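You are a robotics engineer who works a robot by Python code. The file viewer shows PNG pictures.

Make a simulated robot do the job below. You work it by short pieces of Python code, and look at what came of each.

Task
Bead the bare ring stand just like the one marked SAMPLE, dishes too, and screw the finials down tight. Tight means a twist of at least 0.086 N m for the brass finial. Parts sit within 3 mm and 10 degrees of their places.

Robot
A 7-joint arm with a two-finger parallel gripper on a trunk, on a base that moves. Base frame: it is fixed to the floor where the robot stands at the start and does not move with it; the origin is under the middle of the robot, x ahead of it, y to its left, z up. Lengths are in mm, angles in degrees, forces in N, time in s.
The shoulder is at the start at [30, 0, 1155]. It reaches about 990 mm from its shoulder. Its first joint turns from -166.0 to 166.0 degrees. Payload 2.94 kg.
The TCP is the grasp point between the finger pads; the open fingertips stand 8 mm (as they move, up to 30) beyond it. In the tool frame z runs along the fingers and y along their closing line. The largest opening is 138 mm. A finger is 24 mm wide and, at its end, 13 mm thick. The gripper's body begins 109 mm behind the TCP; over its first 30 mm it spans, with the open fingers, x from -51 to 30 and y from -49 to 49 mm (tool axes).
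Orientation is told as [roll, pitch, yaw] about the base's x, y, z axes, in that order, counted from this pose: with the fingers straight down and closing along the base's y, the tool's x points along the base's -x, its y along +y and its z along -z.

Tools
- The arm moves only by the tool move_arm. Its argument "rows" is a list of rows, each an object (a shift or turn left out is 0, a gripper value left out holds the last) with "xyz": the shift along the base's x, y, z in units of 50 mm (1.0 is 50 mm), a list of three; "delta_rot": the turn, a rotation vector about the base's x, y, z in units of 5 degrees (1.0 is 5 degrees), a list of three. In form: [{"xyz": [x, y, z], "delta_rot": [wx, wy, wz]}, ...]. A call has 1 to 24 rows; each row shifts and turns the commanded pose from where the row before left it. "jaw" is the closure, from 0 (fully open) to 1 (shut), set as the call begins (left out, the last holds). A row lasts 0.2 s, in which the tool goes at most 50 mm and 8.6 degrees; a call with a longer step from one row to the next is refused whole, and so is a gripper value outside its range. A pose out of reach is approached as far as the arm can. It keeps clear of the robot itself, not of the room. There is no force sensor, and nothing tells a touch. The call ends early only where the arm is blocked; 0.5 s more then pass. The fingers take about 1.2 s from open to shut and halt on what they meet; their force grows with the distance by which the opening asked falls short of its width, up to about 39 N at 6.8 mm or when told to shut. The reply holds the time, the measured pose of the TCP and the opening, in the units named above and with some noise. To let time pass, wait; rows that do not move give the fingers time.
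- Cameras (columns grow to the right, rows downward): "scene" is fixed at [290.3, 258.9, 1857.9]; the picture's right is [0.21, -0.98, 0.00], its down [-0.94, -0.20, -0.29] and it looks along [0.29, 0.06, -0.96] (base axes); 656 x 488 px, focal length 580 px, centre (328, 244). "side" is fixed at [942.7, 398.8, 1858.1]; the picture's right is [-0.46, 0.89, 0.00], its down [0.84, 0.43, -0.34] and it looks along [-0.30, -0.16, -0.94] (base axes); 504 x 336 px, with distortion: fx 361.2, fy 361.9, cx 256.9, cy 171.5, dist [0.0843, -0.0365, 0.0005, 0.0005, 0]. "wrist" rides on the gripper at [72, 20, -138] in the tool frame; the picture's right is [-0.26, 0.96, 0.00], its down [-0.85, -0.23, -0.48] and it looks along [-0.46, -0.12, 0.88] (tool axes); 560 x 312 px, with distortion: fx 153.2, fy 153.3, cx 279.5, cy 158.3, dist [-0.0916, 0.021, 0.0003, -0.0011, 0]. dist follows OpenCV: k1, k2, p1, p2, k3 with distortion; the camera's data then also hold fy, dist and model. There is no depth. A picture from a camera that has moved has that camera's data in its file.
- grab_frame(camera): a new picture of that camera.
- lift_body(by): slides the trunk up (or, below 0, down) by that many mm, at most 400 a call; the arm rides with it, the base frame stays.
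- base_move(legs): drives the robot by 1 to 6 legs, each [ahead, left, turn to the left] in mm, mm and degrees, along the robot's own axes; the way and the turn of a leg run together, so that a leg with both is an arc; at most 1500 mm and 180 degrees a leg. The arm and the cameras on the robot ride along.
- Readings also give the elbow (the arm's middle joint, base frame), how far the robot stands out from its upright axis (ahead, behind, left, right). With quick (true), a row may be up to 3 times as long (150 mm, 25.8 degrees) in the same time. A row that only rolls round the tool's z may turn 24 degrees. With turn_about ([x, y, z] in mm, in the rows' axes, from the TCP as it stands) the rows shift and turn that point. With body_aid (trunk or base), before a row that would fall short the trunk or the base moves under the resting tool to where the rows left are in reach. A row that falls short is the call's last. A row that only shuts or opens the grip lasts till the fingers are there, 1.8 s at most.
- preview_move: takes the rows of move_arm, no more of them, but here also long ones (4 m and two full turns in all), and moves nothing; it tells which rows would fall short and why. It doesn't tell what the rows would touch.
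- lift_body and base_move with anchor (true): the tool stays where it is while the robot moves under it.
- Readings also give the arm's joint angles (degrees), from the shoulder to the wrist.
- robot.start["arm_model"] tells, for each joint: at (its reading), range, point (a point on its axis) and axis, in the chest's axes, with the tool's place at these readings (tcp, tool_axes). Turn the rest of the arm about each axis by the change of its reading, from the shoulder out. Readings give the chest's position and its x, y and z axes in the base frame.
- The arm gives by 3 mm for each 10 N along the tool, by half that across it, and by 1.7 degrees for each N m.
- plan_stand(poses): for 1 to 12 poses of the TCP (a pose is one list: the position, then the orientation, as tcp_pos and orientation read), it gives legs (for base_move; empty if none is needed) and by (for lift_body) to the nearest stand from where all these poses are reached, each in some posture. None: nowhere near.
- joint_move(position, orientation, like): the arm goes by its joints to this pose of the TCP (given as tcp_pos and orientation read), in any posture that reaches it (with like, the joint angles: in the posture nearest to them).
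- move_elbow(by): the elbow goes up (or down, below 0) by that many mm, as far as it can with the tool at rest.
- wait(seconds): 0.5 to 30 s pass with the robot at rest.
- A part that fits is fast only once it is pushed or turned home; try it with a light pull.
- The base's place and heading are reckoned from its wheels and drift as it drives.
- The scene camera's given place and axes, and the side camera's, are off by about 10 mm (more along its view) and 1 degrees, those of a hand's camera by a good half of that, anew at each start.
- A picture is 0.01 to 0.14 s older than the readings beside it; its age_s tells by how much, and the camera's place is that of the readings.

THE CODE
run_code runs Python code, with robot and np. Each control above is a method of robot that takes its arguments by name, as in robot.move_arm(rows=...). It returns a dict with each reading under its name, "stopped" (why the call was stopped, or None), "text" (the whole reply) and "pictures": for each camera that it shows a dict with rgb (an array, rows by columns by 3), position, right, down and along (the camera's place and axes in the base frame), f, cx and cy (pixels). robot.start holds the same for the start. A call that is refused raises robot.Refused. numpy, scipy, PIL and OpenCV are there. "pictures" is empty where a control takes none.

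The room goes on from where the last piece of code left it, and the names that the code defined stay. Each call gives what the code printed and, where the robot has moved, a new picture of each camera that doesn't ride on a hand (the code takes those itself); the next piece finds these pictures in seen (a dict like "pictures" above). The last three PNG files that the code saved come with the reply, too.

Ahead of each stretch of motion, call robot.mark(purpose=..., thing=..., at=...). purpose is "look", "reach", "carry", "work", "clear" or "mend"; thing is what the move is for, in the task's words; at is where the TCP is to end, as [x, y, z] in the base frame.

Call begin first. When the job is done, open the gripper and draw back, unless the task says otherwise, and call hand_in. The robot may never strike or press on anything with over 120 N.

Request:
begin()

```text
The code runs in /workdir/runs/start0.
time: 0.0
tcp_pos: [433.0, 7.4, 1061.5]
orientation: [0.0, 0.0, 0.1]
width: 138.0
joint angles: [-4.7, 9.8, -4.1, 114.8, 0.9, 55.4, 0.2]
elbow: [123.6, 3.5, 1508.0]
trunk travel left (down, up): [-375.0, 79.0]
robot x, y, heading: [-0.9, 0.3, -0.0]
stands out: [483.0, 283.0, 283.0, 283.0]
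chest position: [1.8, 0.3, 1154.2]
chest axes: [[1.0, 0.0, 0.0], [0.0, 1.0, 0.0], [0.0, 0.0, 1.0]]
at 0 s; pictures: scene, side
```

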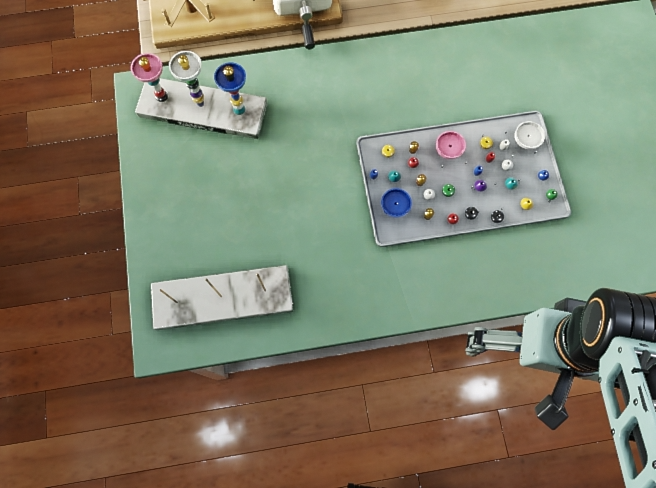

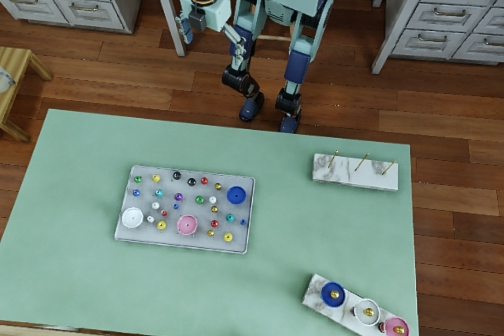

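```python
import numpy as np, cv2
from PIL import Image
print(robot.start.keys())
for k,v in robot.start.items():
    if k not in('pictures',): print(k, v)
P=robot.start['pictures']
for c,p in P.items():
    print(c,{k:(v if k!='rgb' else v.shape) for k,v in p.items()})
def up(rgb,box,s,name):
    x0,y0,x1,y1=box
    im=Image.fromarray(rgb).crop(box).resize(((x1-x0)*s,(y1-y0)*s),Image.BICUBIC); im.save(name)
up(P['scene']['rgb'],(110,35,290,155),6,'a.png')
up(P['scene']['rgb'],(345,100,585,255),5,'b.png')
w=robot.grab_frame(camera='wrist')
print(w['text'])
p=w['pictures']['wrist']
print({k:(v if k!='rgb' else v.shape) for k,v in p.items()})
up(p['rgb'],(0,0,560,312),2,'c.png')
```

```text
dict_keys(['stopped', 'text', 'time', 'tcp_pos', 'orientation', 'width', 'joint angles', 'elbow', 'trunk travel left (down, up)', 'robot x, y, heading', 'stands out', 'chest position', 'chest axes', 'pictures', 'arm_model'])
stopped None
text time: 0.0
tcp_pos: [433.0, 7.4, 1061.5]
orientation: [0.0, 0.0, 0.1]
width: 138.0
joint angles: [-4.7, 9.8, -4.1, 114.8, 0.9, 55.4, 0.2]
elbow: [123.6, 3.5, 1508.0]
trunk travel left (down, up): [-375.0, 79.0]
robot x, y, heading: [-0.9, 0.3, -0.0]
stands out: [483.0, 283.0, 283.0, 283.0]
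chest position: [1.8, 0.3, 1154.2]
chest axes: [[1.0, 0.0, 0.0], [0.0, 1.0, 0.0], [0.0, 0.0, 1.0]]
time 0.0
tcp_pos [433.0, 7.4, 1061.5]
orientation [0.0, 0.0, 0.1]
width 138.0
joint angles [-4.7, 9.8, -4.1, 114.8, 0.9, 55.4, 0.2]
elbow [123.6, 3.5, 1508.0]
trunk travel left (down, up) [-375.0, 79.0]
robot x, y, heading [-0.9, 0.3, -0.0]
stands out [483.0, 283.0, 283.0, 283.0]
chest position [1.8, 0.3, 1154.2]
chest axes [[1.0, 0.0, 0.0], [0.0, 1.0, 0.0], [0.0, 0.0, 1.0]]
arm_model {'at': [-4.74, 9.8, -4.13, 114.84, 0.89, 55.37, 0.17], 'range': [[-164.0, 164.0], [-84.0, 118.0], [-147.0, 147.0], [2.0, 147.0], [-164.0, 164.0], [-115.0, 115.0], [-172.0, 172.0]], 'point': [[30.0, 0.0, -140.0], [30.0, 0.0, 0.0], [48.3, 1.5, 106.4], [124.8, 5.4, 348.9], [236.4, 6.3, 313.5], [432.3, 6.9, 178.3], [432.3, 6.9, 108.3]], 'axis': [[0.0, 0.0, -1.0], [-0.0826, 0.9966, 0.0], [0.1697, 0.0141, 0.9854], [-0.0117, 0.9999, -0.0123], [0.823, 0.0027, -0.568], [-0.0028, 1.0, 0.0006], [0.0003, 0.0006, -1.0]], 'slides': [False, False, False, False, False, False, False], 'tcp': [432.4, 7.0, -93.7], 'tool_axes': [[-1.0, 0.0002, -0.0003], [0.0002, 1.0, 0.0006], [0.0003, 0.0006, -1.0]]}
scene {'position': array([ 290.3,  258.9, 1857.9]), 'right': array([ 0.2102, -0.9777,  0.    ]), 'down': array([-0.9351, -0.2011, -0.2917]), 'along': array([ 0.2851,  0.0613, -0.9565]), 'f': 580.0, 'cx': 328.0, 'cy': 244.0, 'age_s': 0.108, 'rgb': (488, 656, 3)}
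wrist {'position': array([ 358.5,   27.3, 1200. ]), 'right': array([0.2615, 0.9651, 0.0011]), 'down': array([ 0.8483, -0.2304,  0.4767]), 'along': array([ 0.4605, -0.1237, -0.879 ]), 'f': 153.2, 'cx': 279.5, 'cy': 158.3, 'fy': 153.3, 'dist': array([-0.0916,  0.021 ,  0.0003, -0.0011,  0.    ]), 'model': 'radial', 'age_s': 0.035, 'rgb': (312, 560, 3)}
side {'position': array([ 942.7,  398.8, 1858.1]), 'right': array([-0.458,  0.889,  0.   ]), 'down': array([ 0.8363,  0.4308, -0.3391]), 'along': array([-0.3015, -0.1553, -0.9407]), 'f': 361.2, 'cx': 256.9, 'cy': 171.5, 'fy': 361.9, 'dist': array([ 0.0843, -0.0365,  0.0005,  0.0005,  0.    ]), 'model': 'radial', 'age_s': 0.086, 'rgb': (336, 504, 3)}
taken
{'position': array([ 358.5,   27.3, 1200. ]), 'right': array([0.2615, 0.9651, 0.0011]), 'down': array([ 0.8483, -0.2304,  0.4767]), 'along': array([ 0.4605, -0.1237, -0.879 ]), 'f': 153.2, 'cx': 279.5, 'cy': 158.3, 'fy': 153.3, 'dist': array([-0.0916,  0.021 ,  0.0003, -0.0011,  0.    ]), 'model': 'radial', 'age_s': 0.035, 'rgb': (312, 560, 3)}
at 0 s; pictures: a.png, b.png, c.png
```

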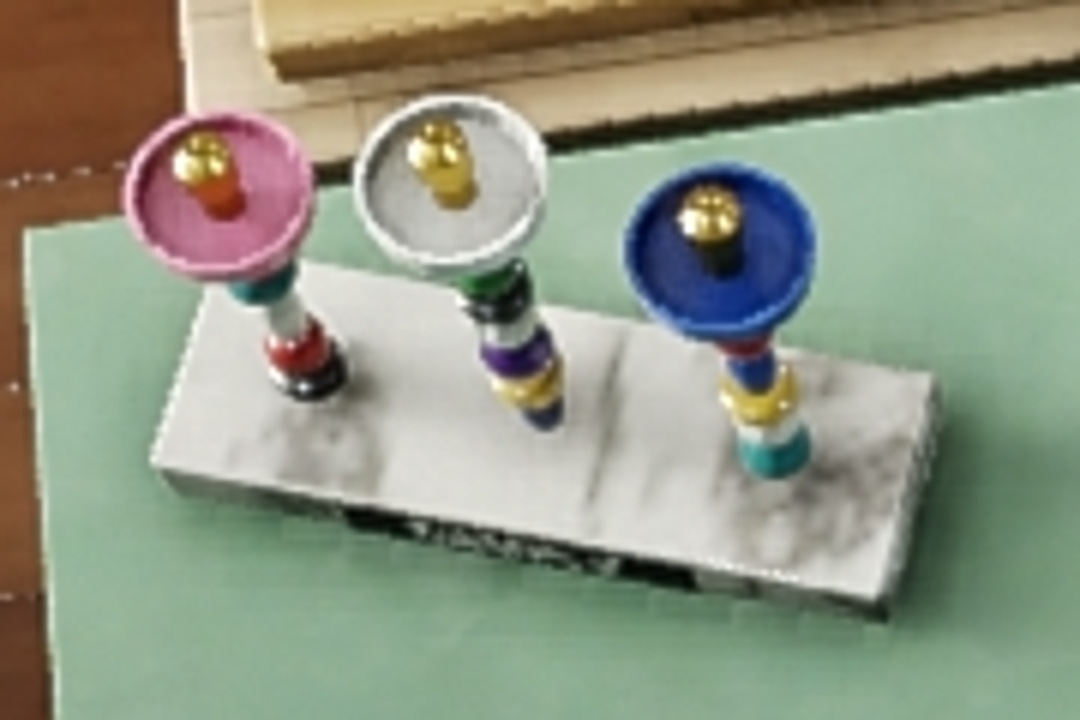

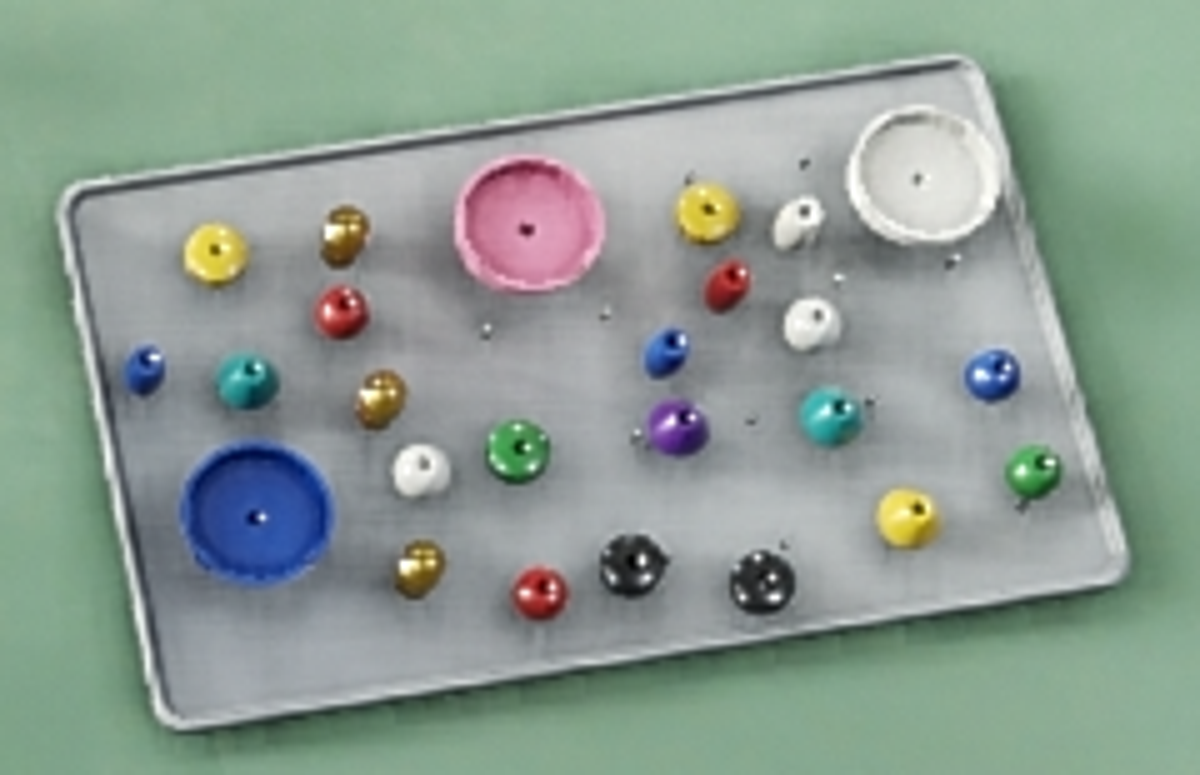

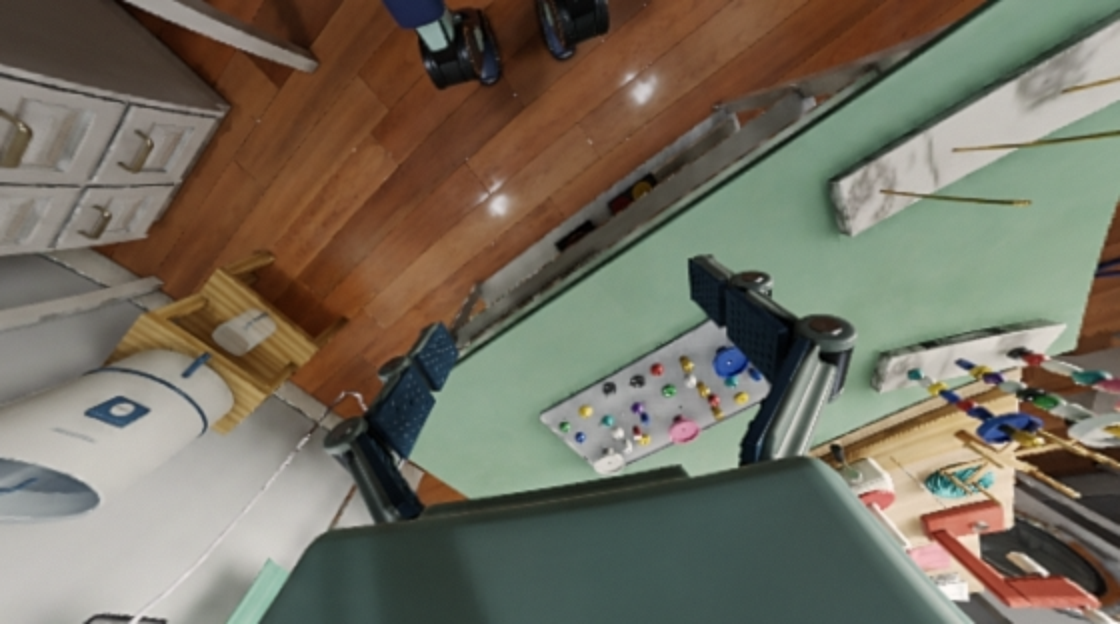

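```python
def avg(cam,n=8):
    fr=[robot.grab_frame(camera=cam)['pictures'][cam] for i in range(n)]
    p=dict(fr[-1]); p['rgb']=np.clip(np.mean([f['rgb'].astype(float) for f in fr],0)+.5,0,255).astype(np.uint8)
    return p
S0=avg('scene'); D0=avg('side'); W0=avg('wrist')
def up(rgb,box,s,name):
    x0,y0,x1,y1=box
    im=Image.fromarray(rgb).crop(box).resize((int((x1-x0)*s),int((y1-y0)*s)),Image.LANCZOS); im.save(name)
up(D0['rgb'],(290,135,430,336),5,'a.png')
up(S0['rgb'],(140,250,305,340),7,'b.png')
up(D0['rgb'],(105,155,265,260),7,'c.png')
print(robot.grab_frame(camera='scene')['text'])
```

```text
taken
at 0 s; pictures: a.png, b.png, c.png
```

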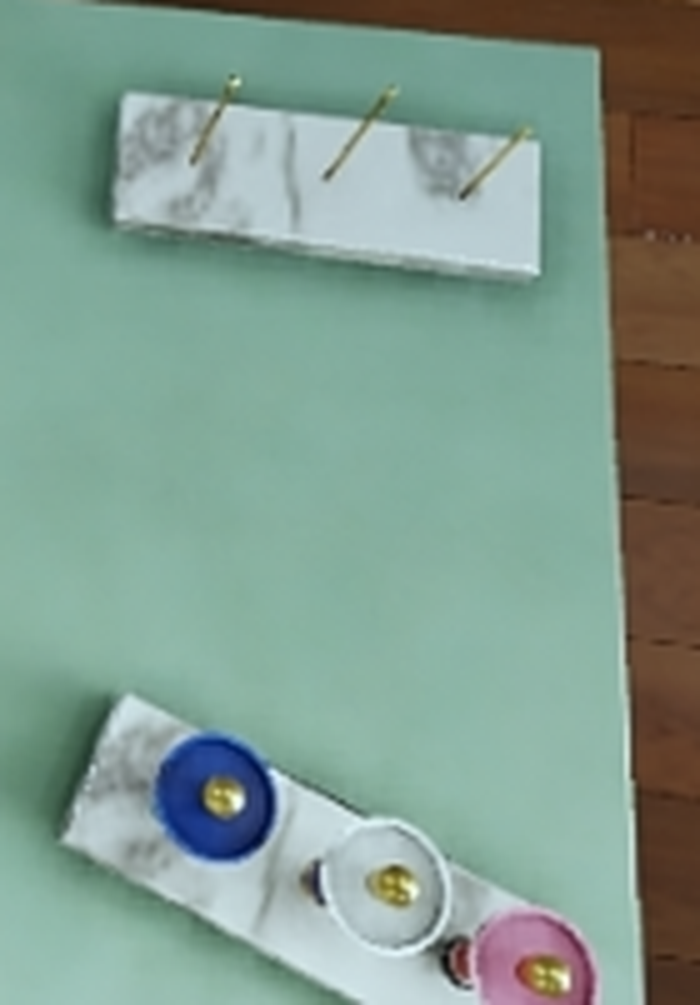

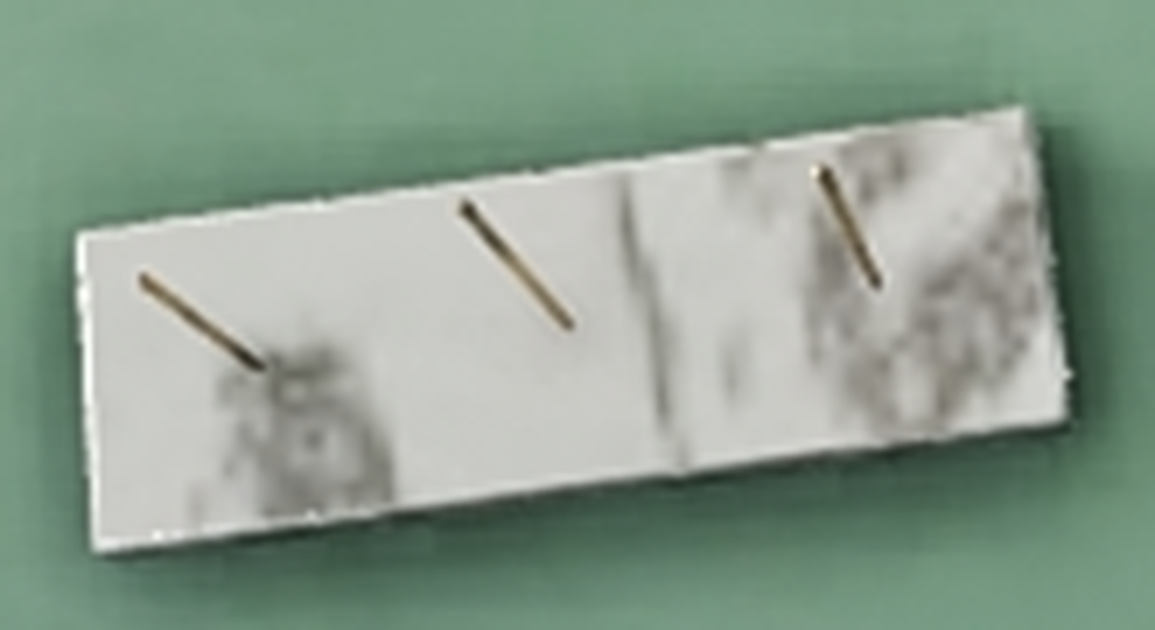

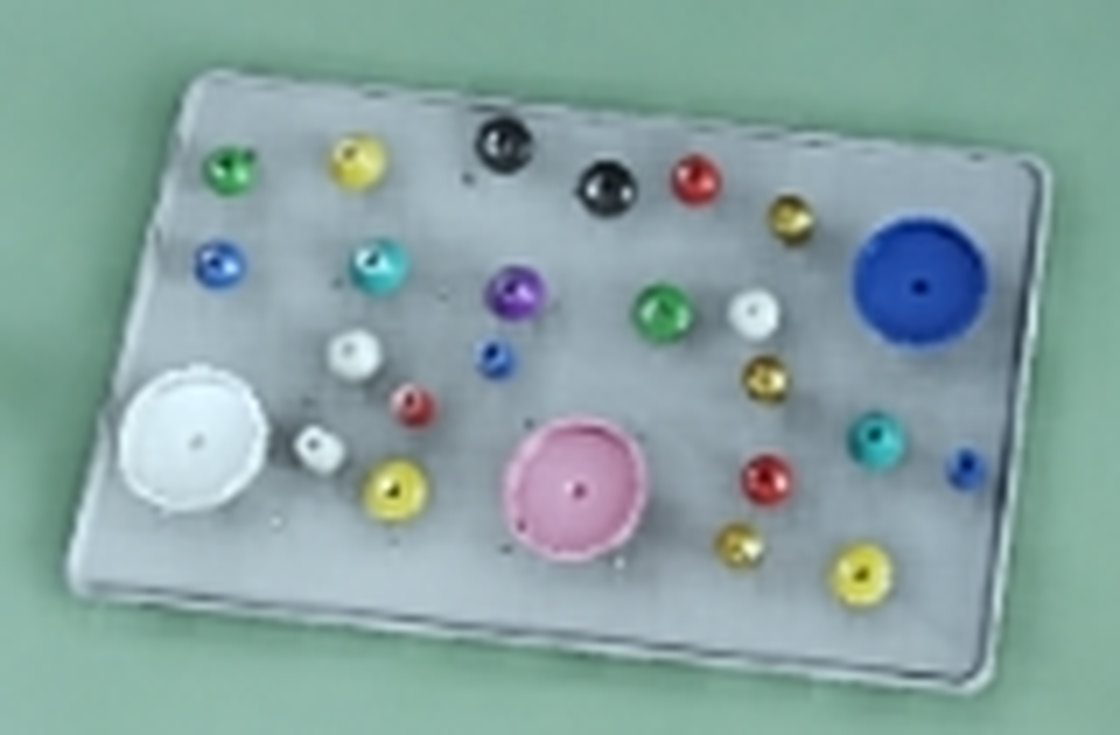

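```python
from scipy.spatial.transform import Rotation as Rot
from scipy.optimize import least_squares
def camR(p): return np.array([p['right'],p['down'],p['along']],float)
def Kof(p): return np.array([[p['f'],0,p['cx']],[0,p.get('fy',p['f']),p['cy']],[0,0,1.]])
def Dof(p): return np.array(p.get('dist',np.zeros(5)),float)
def proj(p,X):
    X=np.atleast_2d(np.array(X,float)); Y=(X-p['position'])@camR(p).T
    x=Y[:,0]/Y[:,2]; y=Y[:,1]/Y[:,2]; k1,k2,p1,p2,k3=Dof(p); r2=x*x+y*y
    d=1+k1*r2+k2*r2*r2+k3*r2**3
    xd=x*d+2*p1*x*y+p2*(r2+2*x*x); yd=y*d+p1*(r2+2*y*y)+2*p2*x*y
    return np.stack([p['f']*xd+p['cx'],p.get('fy',p['f'])*yd+p['cy']],1)
def ray(p,uv):
    n=cv2.undistortPointsIter(np.array(uv,float).reshape(1,1,2),Kof(p),Dof(p),None,None,(3,100,1e-10))[0,0]
    d=camR(p).T@np.array([n[0],n[1],1]); return d/np.linalg.norm(d)
def tri(obs):
    A=np.zeros((3,3));b=np.zeros(3)
    for p,uv in obs:
        d=ray(p,uv);M=np.eye(3)-np.outer(d,d);A+=M;b+=M@p['position']
    X=np.linalg.solve(A,b)
    return X,[np.round(proj(p,X)[0]-uv,1) for p,uv in obs]
def onz(p,uv,z):
    d=ray(p,uv); return p['position']+d*(z-p['position'][2])/d[2]
def un(XY,o,s): return (o[0]+XY[0]/s-.5,o[1]+XY[1]/s-.5)
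np.set_printoptions(precision=2,suppress=True,linewidth=150)
sb=lambda x,y:un((x,y),(140,250),7); da=lambda x,y:un((x,y),(290,135),5)
st=lambda x,y:un((x,y),(345,100),5); dt=lambda x,y:un((x,y),(105,155),7); sa=lambda x,y:un((x,y),(110,35),6)
pairs={'rodR_top':(sb(822,172),da(234,80)),'rodR_bot':(sb(880,290),da(193,163)),
'rodM_top':(sb(464,205),da(393,90)),'rodM_bot':(sb(572,328),da(327,179)),
'rodL_top':(sb(143,277),da(527,131)),'rodL_bot':(sb(265,369),da(462,198)),
'c1':(sb(77,233),da(540,272)),'c2':(sb(1025,106),da(114,220)),'c3':(sb(1068,420),da(122,93)),'c4':(sb(94,552),da(541,141)),
'bluedish':(st(256,518),dt(920,287)),'pinkdish':(st(526,230),dt(577,490)),'whitedish':(st(918,179),dt(197,441)),
'yel1':(st(215,250),dt(862,574)),'yel2':(st(708,209),dt(393,490)),'blk2':(st(764,577),dt(503,146)),'green_r':(st(1040,465),dt(226,165)),
'fin_b':(sa(710,212),da(224,797)),'fin_w':(sa(437,148),da(396,885)),'fin_p':(sa(203,160),da(551,974)),
'sc1':(sa(936,376),da(62,836)),'sc2':(sa(885,598),da(128,693)),
'tab':((134,376),da(598,48)),
}
for k,(a,b) in pairs.items(): print(k,*tri([(S0,a),(D0,b)]))
up(W0['rgb'],(420,140,560,260),8,'a.png')
```

```text
rodR_top [491.1  416.95 936.1 ] [array([2.4, 0.1]), array([1.5, 0.2])]
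rodR_bot [491.11 417.63 806.87] [array([1.7, 0.1]), array([1. , 0.2])]
rodM_top [463.44 494.26 947.84] [array([2. , 0.1]), array([1.2, 0.1])]
rodM_bot [463.84 494.32 808.21] [array([1.6, 0.1]), array([1. , 0.1])]
rodL_top [436.52 571.69 916.61] [array([2.1, 0.1]), array([1.3, 0.1])]
rodL_bot [436.66 571.39 805.26] [array([1.4, 0.1]), array([0.9, 0.1])]
c1 [461.01 628.99 808.06] [array([1.7, 0.1]), array([1.2, 0.1])]
c2 [547.86 390.63 808.61] [array([2.2, 0.1]), array([1.3, 0.3])]
c3 [468.03 360.32 806.63] [array([2.2, 0. ]), array([1.3, 0.2])]
c4 [380.81 600.28 807.68] [array([1.4, 0.1]), array([0.9, 0.1])]
bluedish [706.26 211.86 824.39] [array([ 2.4, -0.1]), array([1.5, 0.4])]
pinkdish [846.62 129.21 827.29] [array([ 2.7, -0.3]), array([1.7, 0.5])]
whitedish [899.53 -17.78 830.57] [array([ 2.8, -0.4]), array([1.8, 0.5])]
yel1 [821.36 246.75 809.15] [array([ 2.6, -0.1]), array([1.7, 0.5])]
yel2 [879.57  57.64 811.82] [array([ 2.7, -0.3]), array([1.8, 0.5])]
blk2 [729.92  16.27 808.76] [array([ 2.3, -0.2]), array([1.4, 0.4])]
green_r [793.49 -79.61 819.85] [array([ 2.6, -0.3]), array([1.5, 0.5])]
fin_b [839.63 554.73 957.52] [array([2.9, 0.3]), array([2.3, 0.6])]
fin_w [838.61 636.54 965.5 ] [array([3.1, 0.5]), array([2.5, 0.6])]
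fin_p [837.49 718.87 935.73] [array([2.6, 0.5]), array([2.2, 0.6])]
sc1 [881.74 510.26 813.85] [array([2.9, 0.2]), array([2.2, 0.6])]
sc2 [798.19 510.07 810.22] [array([1.7, 0.1]), array([1.3, 0.3])]
tab [292.99 614.45 787.04] [array([1.7, 0.1]), array([1.1, 0.1])]
at 0 s; pictures: a.png
```

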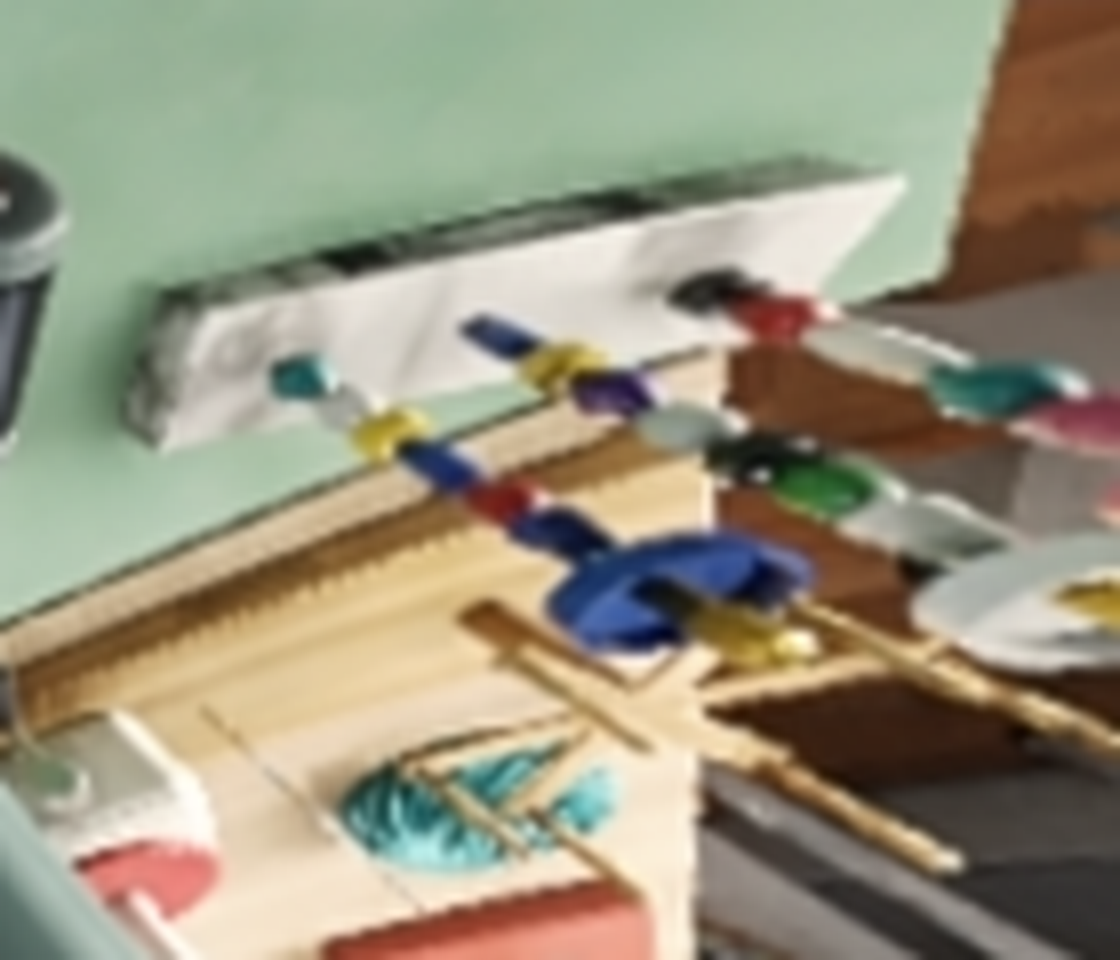

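```python
up(W0['rgb'],(400,0,560,130),7,'a.png')
up(D0['rgb'],(150,0,360,150),5,'b.png')
up(W0['rgb'],(260,145,400,245),8,'c.png')
for uv in [(134,376),(300,351),(466,324)]: print(onz(S0,uv,787))
for uv in [(49,110),(230,128),(409,144)]: print(onz(D0,uv,787))
for uv in [(232,180),(350,104),(494,0)]: print(onz(W0,uv,787))
poses=[[899,-18,845,0,0,0],[899,-18,930,0,0,0],[821,247,820,0,0,20],[880,58,820,0,0,0],[793,-80,820,0,0,0],[436,571,1000,0,0,60],[436,571,840,0,0,60],[463,494,1040,0,0,60],[843,205,820,0,0,20]]
print(robot.plan_stand(poses=poses)['text'])
```

```text
[292.37 617.54 787.  ]
[398.89 334.58 787.  ]
[511.77  45.02 787.  ]
[ 721.17 -481.4   787.  ]
[504.95  73.75 787.  ]
[293.96 611.12 787.  ]
[ 613.   -206.22  787.  ]
[466.18 191.88 787.  ]
[333.19 492.9  787.  ]
legs: [[225.0, 75.0, 0.0]]
by: 0.0
at 0 s; pictures: scene, side, a.png, b.png, c.png
```

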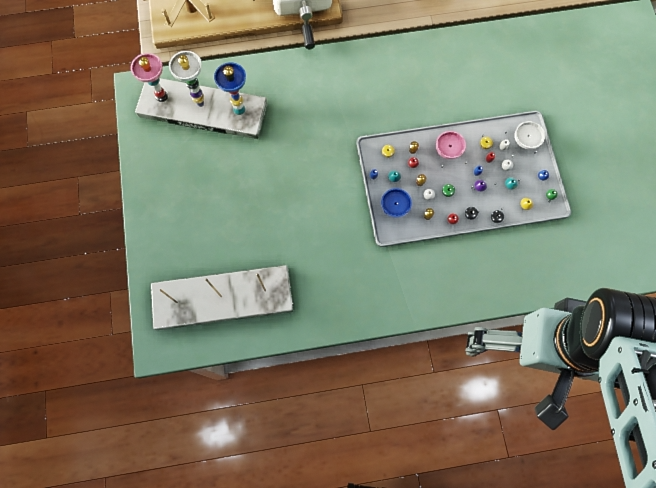

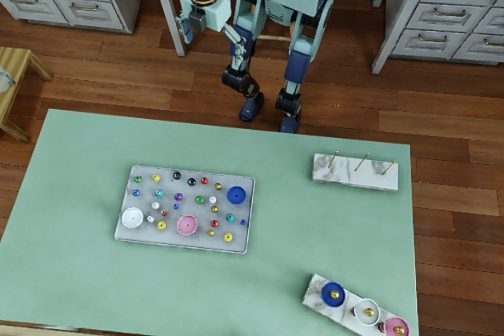

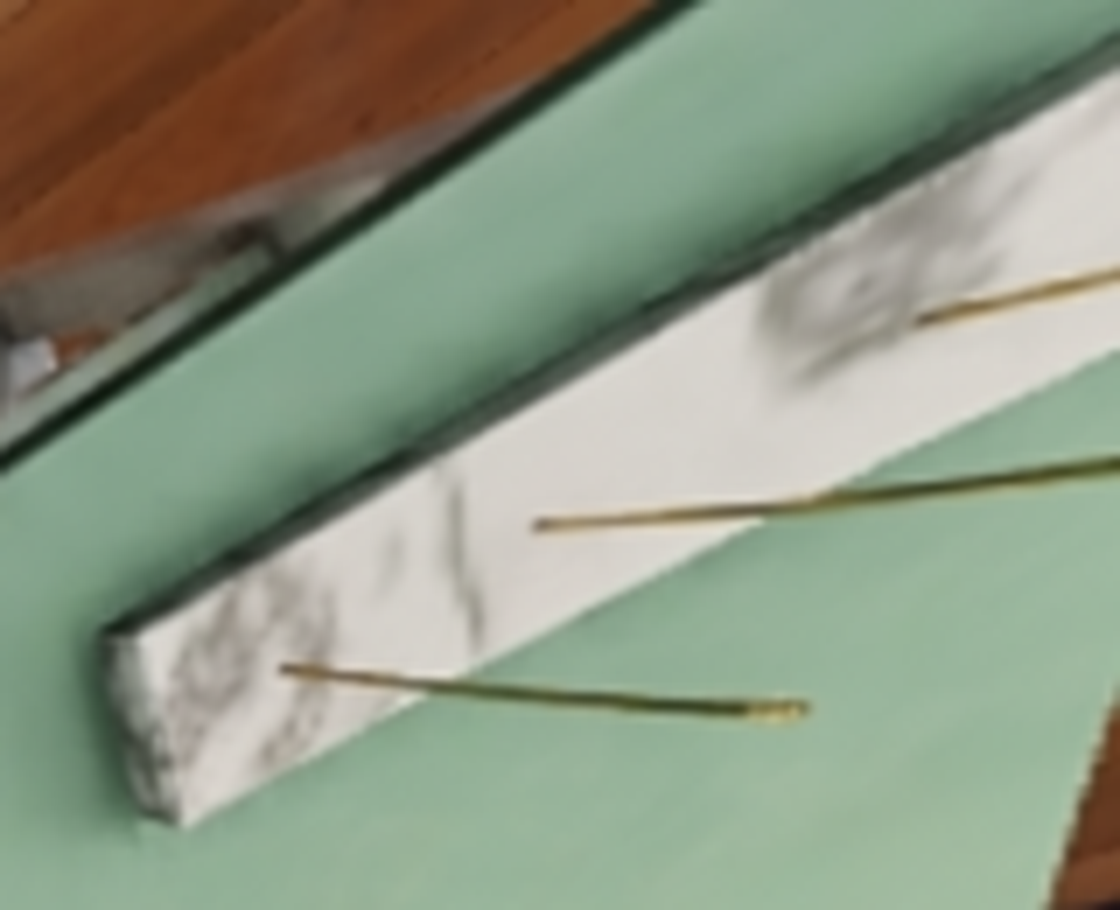

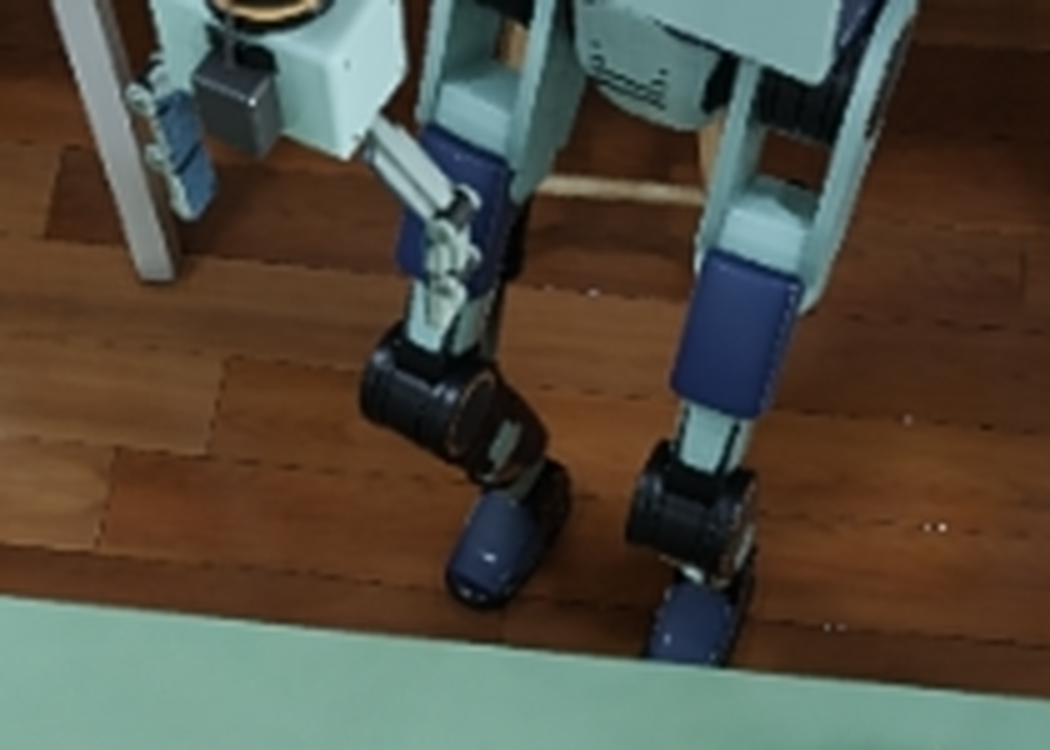

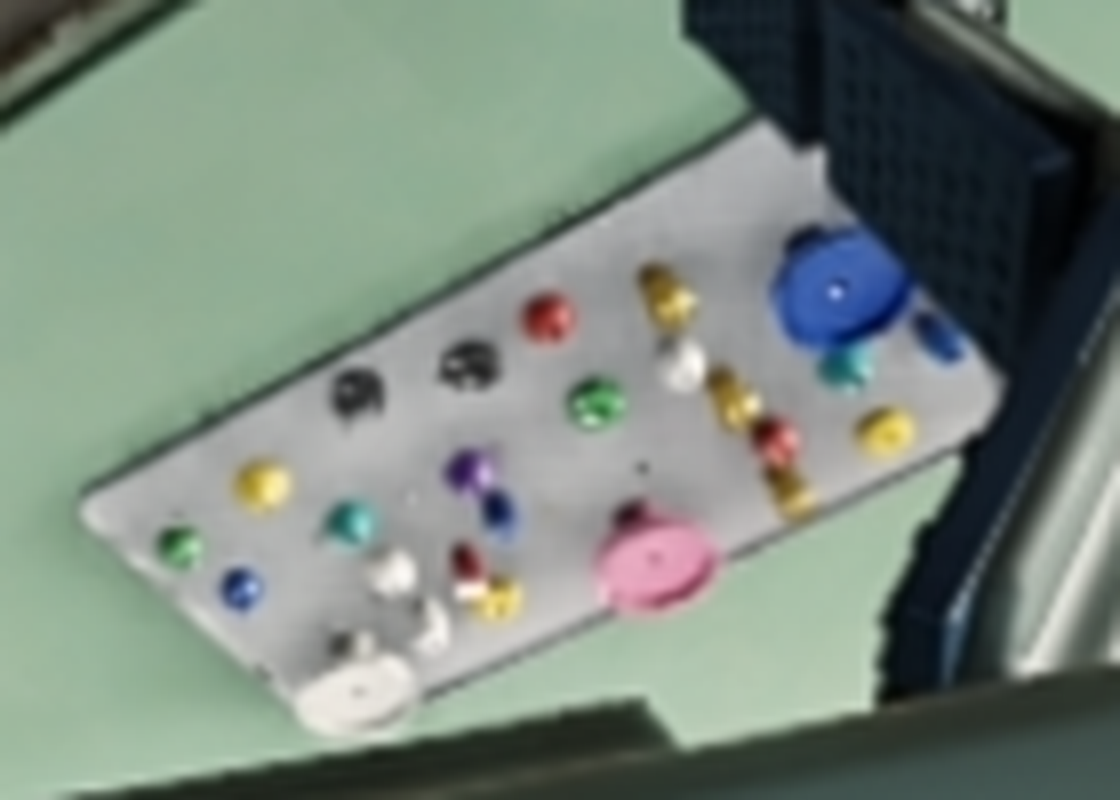

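```python
robot.mark(purpose='reach',thing='bead tray and bare ring stand',at=[615,137,1061])
r=robot.base_move(legs=[[206,-64,21]])
print(r['text'])
W1=avg('wrist')
up(W1['rgb'],(0,0,560,312),2.5,'a.png')
print({k:(v if k!='rgb' else v.shape) for k,v in W1.items()})
```

```text
time: 1.9
tcp_pos: [610.5, 135.4, 1061.2]
orientation: [0.0, 0.0, 21.1]
width: 138.0
joint angles: [-4.7, 9.8, -4.1, 114.8, 0.9, 55.4, 0.2]
elbow: [324.7, 23.0, 1505.1]
trunk travel left (down, up): [-375.0, 79.0]
robot x, y, heading: [211.1, -21.3, 21.1]
stands out: [484.0, 283.0, 283.0, 283.0]
chest position: [211.3, -26.3, 1153.4]
chest axes: [[0.9331, 0.3597, -0.0002], [-0.3597, 0.9331, 0.0], [0.0002, 0.0, 1.0]]
{'position': array([ 535.8,  128. , 1200.1]), 'right': array([-0.1 ,  0.99,  0.  ]), 'down': array([0.87, 0.09, 0.48]), 'along': array([ 0.47,  0.05, -0.88]), 'f': 153.2, 'cx': 279.5, 'cy': 158.3, 'fy': 153.3, 'dist': array([-0.09,  0.02,  0.  , -0.  ,  0.  ]), 'model': 'radial', 'age_s': 0.031, 'rgb': (312, 560, 3)}
at 2 s; pictures: scene, side, a.png
```

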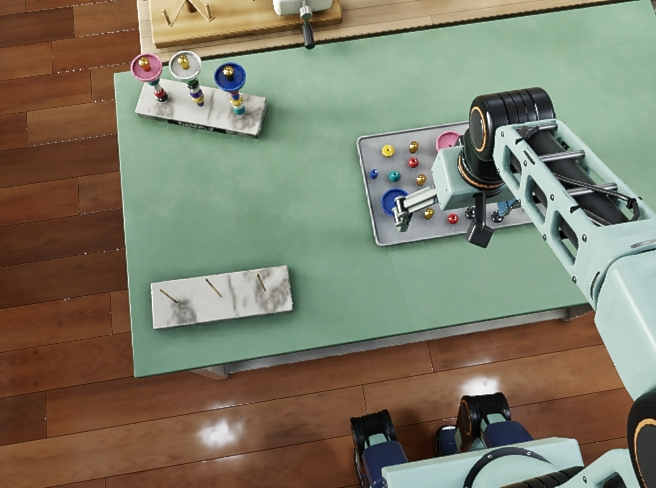

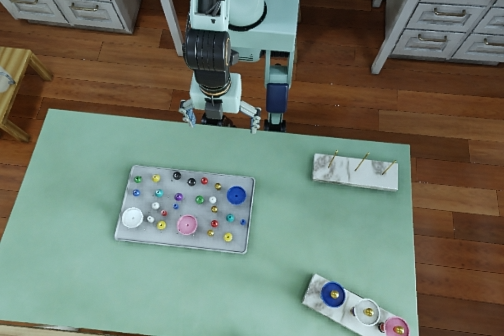

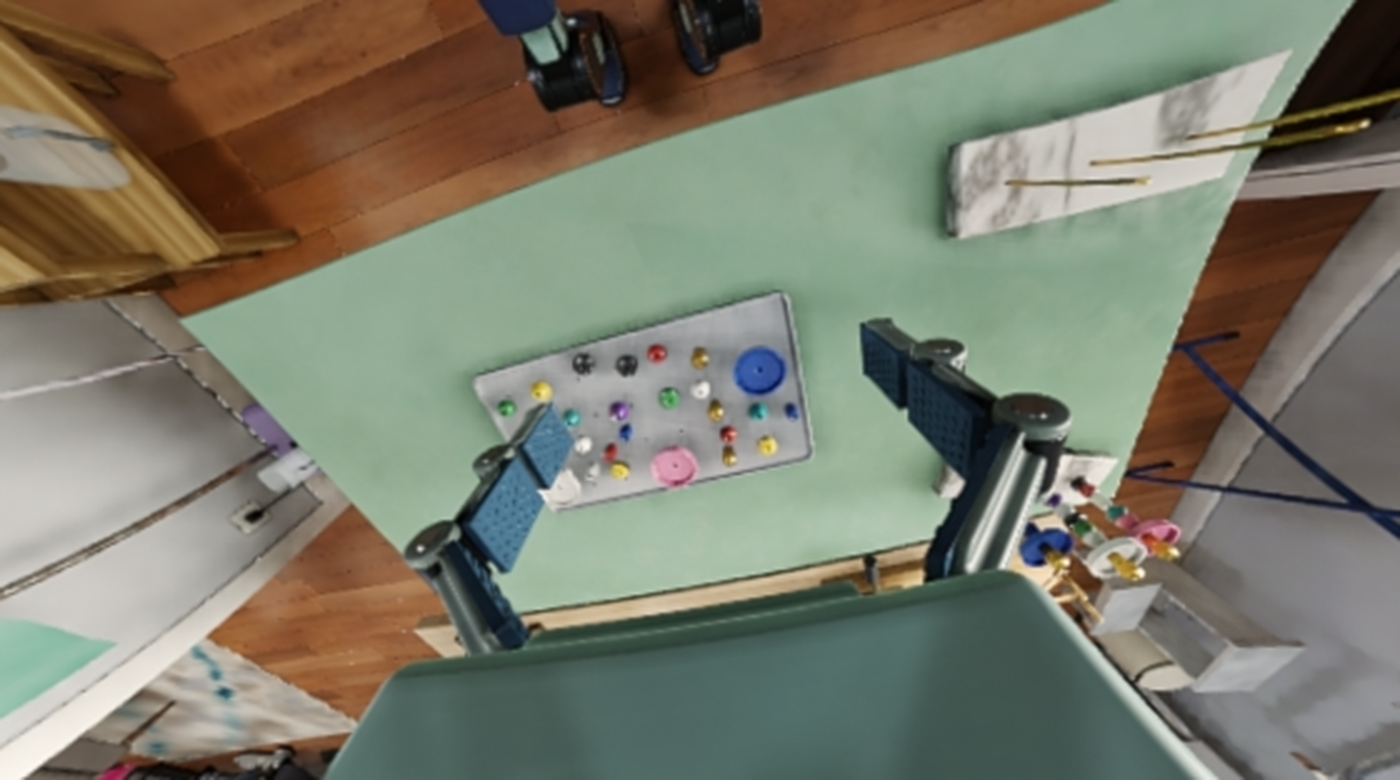

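```python
np.set_printoptions(precision=3,suppress=True,linewidth=150)
fr=[robot.grab_frame(camera='wrist') for i in range(8)]
print(fr[0].keys())
for f in fr: 
    p=f['pictures']['wrist']; print(p['position'],repr(p['right'].tolist()),p['along'],p['age_s'])
print(np.std([f['pictures']['wrist']['rgb'].astype(float) for f in fr],0).mean())
R0=np.diag([-1.,1,-1])
def Rof(o): return Rot.from_euler('xyz',o,degrees=True).as_matrix()@R0
def oof(R): return Rot.from_matrix(R@R0).as_euler('xyz',degrees=True)
Rt=Rof(r['orientation'])
print(Rt.T@(W1['position']-r['tcp_pos']), (camR(W1)@Rt))
Rt=Rof(robot.start['orientation'])
print(Rt.T@(W0['position']-robot.start['tcp_pos']), (camR(W0)@Rt))
import os; print(os.listdir('.'))
```

```text
dict_keys(['stopped', 'text', 'taken', 'pictures'])
[ 535.8  128.  1200.1] [-0.103, 0.9947, 0.0004] [ 0.473  0.049 -0.88 ] 0.031
[ 535.8  128.  1200.1] [-0.103, 0.9947, 0.0004] [ 0.473  0.049 -0.88 ] 0.031
[ 535.8  128.  1200.1] [-0.103, 0.9947, 0.0004] [ 0.473  0.049 -0.88 ] 0.031
[ 535.8  128.  1200.1] [-0.103, 0.9947, 0.0004] [ 0.473  0.049 -0.88 ] 0.031
[ 535.8  128.  1200.1] [-0.103, 0.9947, 0.0004] [ 0.473  0.049 -0.88 ] 0.031
[ 535.8  128.  1200.1] [-0.103, 0.9947, 0.0004] [ 0.473  0.049 -0.88 ] 0.031
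[ 535.8  128.  1200.1] [-0.103, 0.9947, 0.0004] [ 0.473  0.049 -0.88 ] 0.031
[ 535.8  128.  1200.1] [-0.103, 0.9947, 0.0004] [ 0.473  0.049 -0.88 ] 0.031
6.318999126255742
[  72.356   19.988 -138.9  ] [[-0.262  0.965 -0.   ]
 [-0.849 -0.231 -0.476]
 [-0.459 -0.124  0.88 ]]
[  74.465   20.03  -138.5  ] [[-0.263  0.965 -0.001]
 [-0.848 -0.232 -0.477]
 [-0.46  -0.125  0.879]]
['now.json', '.link', '.new', 'a.png', '.mark', 'c.png', '.shown', 'printed.txt', 'pics', 'b.png']
at 2 s; pictures: none, as the robot has not moved
```

```python
for i in range(6):
    w=robot.wait(seconds=0.5); p=robot.grab_frame(camera='wrist')['pictures']['wrist']
    print(w['time'],w['tcp_pos'],w['orientation'],w['width'],w['joint angles'],w['chest position'],p['position'],p['right'].tolist(),p['along'].tolist())
a=[f['pictures']['wrist']['rgb'] for f in fr]
print([x.mean().round(1) for x in a])
Image.fromarray(np.vstack([np.hstack([x[110:210,180:330] for x in a[:2]]),np.hstack([x[110:210,180:330] for x in a[2:4]])])).resize((1200,800),Image.NEAREST).save('a.png')
```

```text
2.4 [610.9, 135.4, 1061.3] [0.0, 0.0, 21.1] 138.0 [-4.7, 9.8, -4.1, 114.8, 0.9, 55.4, 0.2] [211.7, -26.4, 1153.4] [ 536.1  128.  1200.2] [-0.1032, 0.9947, 0.0007] [0.4734, 0.0498, -0.8794]
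2.9 [611.0, 135.5, 1061.3] [0.0, 0.0, 21.1] 138.0 [-4.7, 9.8, -4.1, 114.8, 0.9, 55.4, 0.2] [211.8, -26.4, 1153.4] [ 536.2  128.  1200.2] [-0.1033, 0.9947, 0.0007] [0.4734, 0.0498, -0.8794]
3.4 [611.0, 135.4, 1061.2] [0.0, 0.0, 21.1] 138.0 [-4.7, 9.8, -4.1, 114.8, 0.9, 55.4, 0.2] [211.8, -26.4, 1153.4] [ 536.2  128.  1200.2] [-0.1033, 0.9947, 0.0007] [0.4734, 0.0498, -0.8794]
3.9 [611.0, 135.5, 1061.2] [0.0, 0.0, 21.1] 138.0 [-4.7, 9.8, -4.1, 114.8, 0.9, 55.4, 0.2] [211.8, -26.4, 1153.4] [ 536.2  128.  1200.2] [-0.1033, 0.9947, 0.0007] [0.4734, 0.0498, -0.8794]
4.4 [611.0, 135.5, 1061.2] [0.0, 0.0, 21.1] 138.0 [-4.7, 9.8, -4.1, 114.8, 0.9, 55.4, 0.2] [211.8, -26.4, 1153.4] [ 536.2  128.  1200.2] [-0.1033, 0.9947, 0.0007] [0.4734, 0.0498, -0.8794]
4.9 [611.0, 135.5, 1061.2] [0.0, 0.0, 21.1] 138.0 [-4.7, 9.8, -4.1, 114.8, 0.9, 55.4, 0.2] [211.8, -26.4, 1153.4] [ 536.2  128.  1200.2] [-0.1033, 0.9947, 0.0007] [0.4734, 0.0498, -0.8794]
[np.float64(128.0), np.float64(110.4), np.float64(118.7), np.float64(120.2), np.float64(118.6), np.float64(107.2), np.float64(122.9), np.float64(121.4)]
at 5 s; pictures: scene, side, a.png
```

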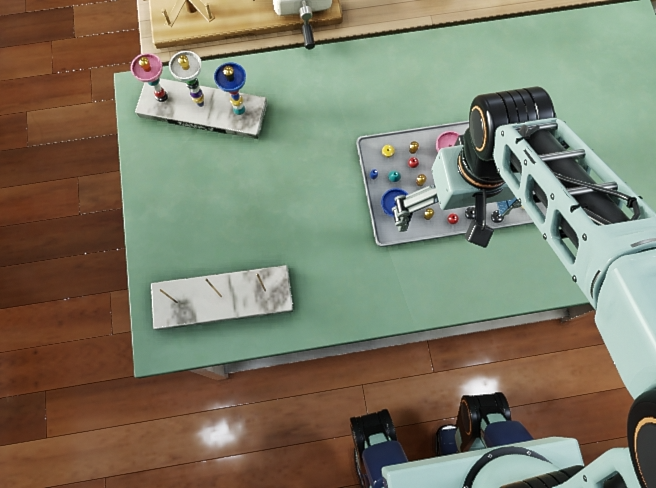

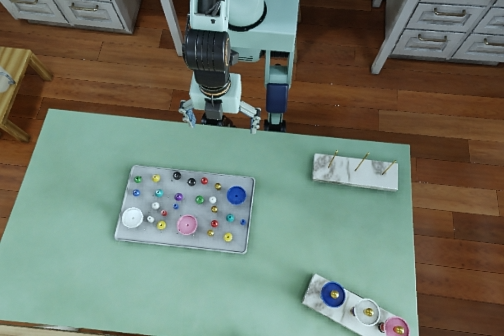

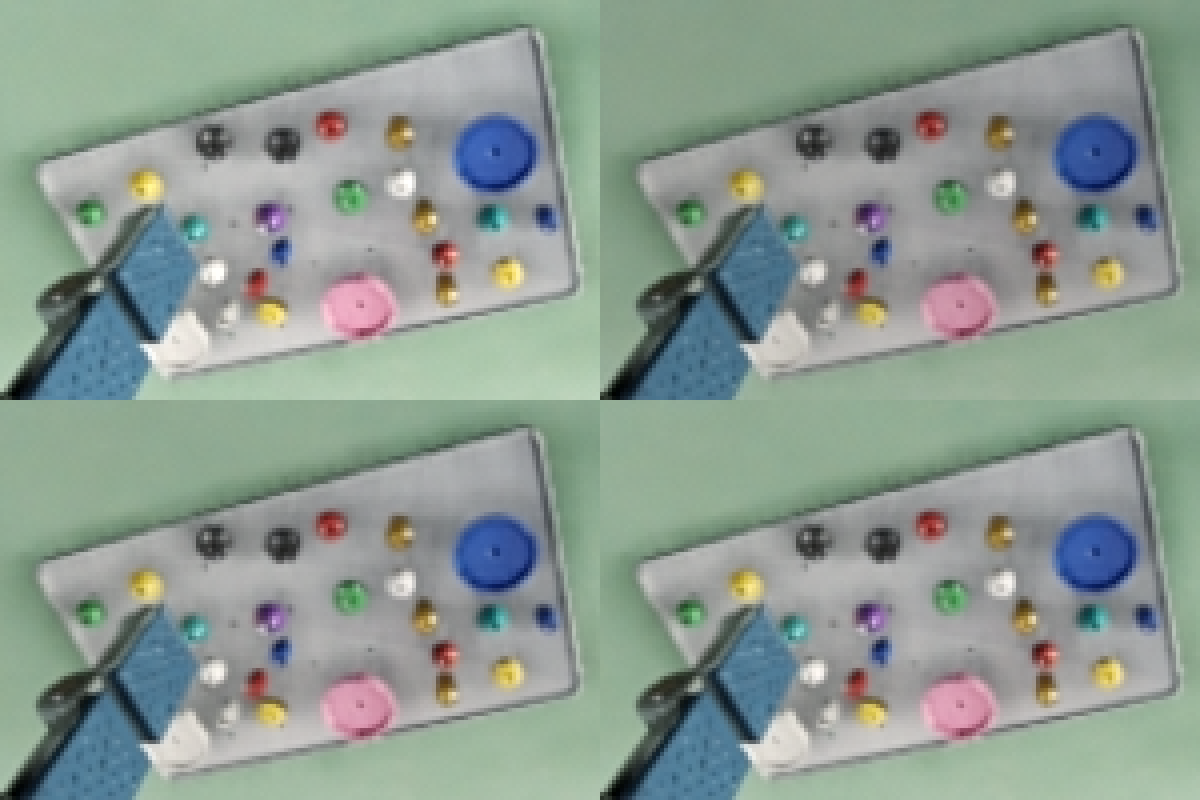

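```python
from scipy.spatial.transform import Slerp
class St: pass
G=St(); G.r=w; G.cp=np.array(w['tcp_pos'],float); G.cR=Rof(w['orientation']); G.views={}
def plan(wps,v=45,wv=8.0,blend=25,ease=True,vend=None):
    # wps: list of (pos,R); rounded corners, eased speed, returns rows
    P=[G.cp]+[np.array(p,float) for p,_ in wps]; Rs=[G.cR]+[R for _,R in wps]
    L=[max(np.linalg.norm(P[i+1]-P[i]), np.degrees(Rot.from_matrix(Rs[i+1]@Rs[i].T).magnitude())*v/wv,1e-3) for i in range(len(wps))]
    s=np.r_[0,np.cumsum(L)]; T=s[-1]
    sl=Slerp(s,Rot.from_matrix(Rs)); P=np.array(P)
    def pos(t):
        b=min(blend,t,T-t) if len(wps)>1 else 0
        tt=t+np.linspace(-b,b,21)
        return np.array([np.interp(tt,s,P[:,k]).mean() for k in range(3)])
    n=int(np.ceil(T/v))
    while True:
        wt=np.ones(n)
        if ease and n>=3: wt[0]=.5; wt[-1]=.4
        if ease and n>=6: wt[0]=.4; wt[1]=.8; wt[-2]=.65; wt[-1]=.25
        if T*wt.max()/wt.sum()<=v*1.0001: break
        n+=1
    ts=np.minimum(np.r_[0,np.cumsum(wt)]/wt.sum()*T,T)
    ps=[pos(t) for t in ts]; rs=sl(ts)
    rows=[{'xyz':((ps[i+1]-ps[i])/50).tolist(),'delta_rot':(np.degrees((rs[i+1]*rs[i].inv()).as_rotvec())/5).tolist()} for i in range(n)]
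    return rows
def run(rows,width=None,jaw=None,verbose=True,**kw):
    if width is not None: jaw=float(np.clip(1-width/138,0,1))
    for i in range(0,len(rows),24):
        ch=rows[i:i+24]; a=dict(rows=ch,**kw)
        if jaw is not None: a['jaw']=jaw
        r=robot.move_arm(**a); G.r=r
        if r['stopped']:
            print('STOPPED',r['text']); G.cp=np.array(r['tcp_pos'],float); G.cR=Rof(r['orientation']); raise RuntimeError('stopped')
        for x in ch:
            G.cp=G.cp+50*np.array(x.get('xyz',[0,0,0])); G.cR=Rot.from_rotvec(np.radians(5*np.array(x.get('delta_rot',[0,0,0])))).as_matrix()@G.cR
    if verbose: print('t',r['time'],'tcp',r['tcp_pos'],r['orientation'],'w',r['width'],'err',(np.array(r['tcp_pos'])-G.cp).round(1),'q',r['joint angles'],'chest',r['chest position'])
    return r
def snap(name,n=6):
    p=avg('wrist',n); p['tcp']=np.array(G.r['tcp_pos'],float); p['ori']=np.array(G.r['orientation'],float); p['width']=G.r['width']; p['q']=G.r['joint angles']; p['chest']=G.r['chest position']
    G.views[name]=p; Rt=Rof(p['ori'])
    print(name,'cam in tool',(Rt.T@(p['position']-p['tcp'])).round(2),'age',p['age_s'])
    return p
snap('v1')
rows=plan([([744,602,895],Rof([0,-45,20]))])
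print(len(rows)); print(robot.preview_move(rows=rows)['text'])
```

```text
v1 cam in tool [  72.48   19.93 -139.  ] age 0.047
14
every row is in reach
at 5 s; pictures: scene, side
```

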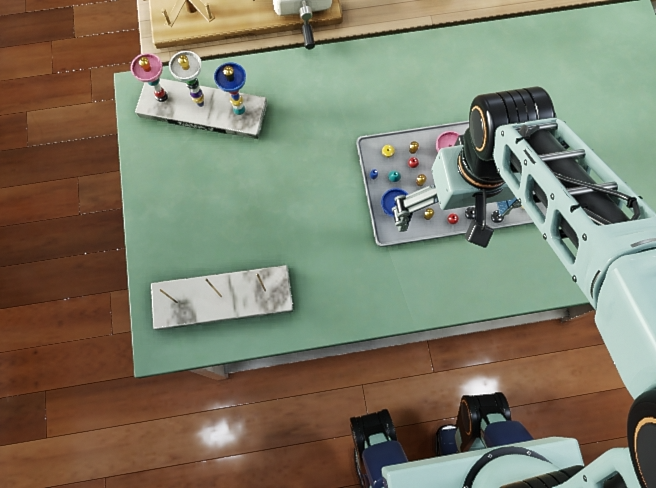

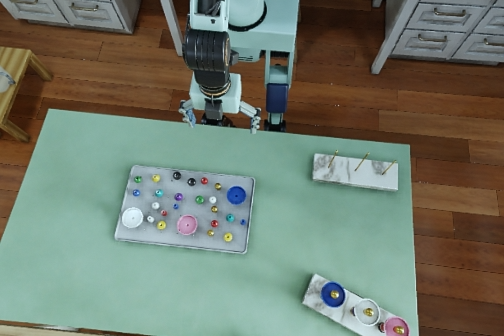

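```python
print(proj(G.views['v1'],[[839.6,554.7,957.5],[838.6,636.5,965.5],[837.5,718.9,935.7],[491,417,936],[491,417,807]])*2.5)
robot.mark(purpose='look',thing='SAMPLE ring stand',at=[744,602,895])
run(plan([([660,420,985],Rof([0,-15,20]))]))
p=snap('v2'); up(p['rgb'],(0,0,560,312),2.5,'a.png')
```

```text
[[1061.554  570.378]
 [1133.937  578.87 ]
 [1170.526  558.517]
 [1143.105  183.698]
 [1002.76   186.556]]
t 7.1 tcp [660.3, 420.6, 984.3] [-0.2, -14.9, 20.0] w 138.0 err [ 0.3  0.6 -0.7] q [-29.8, 36.4, -2.3, 89.2, -8.9, 41.8, 35.1] chest [211.8, -26.4, 1153.4]
v2 cam in tool [  71.73   20.7  -138.78] age 0.052
at 7 s; pictures: scene, side, a.png
```

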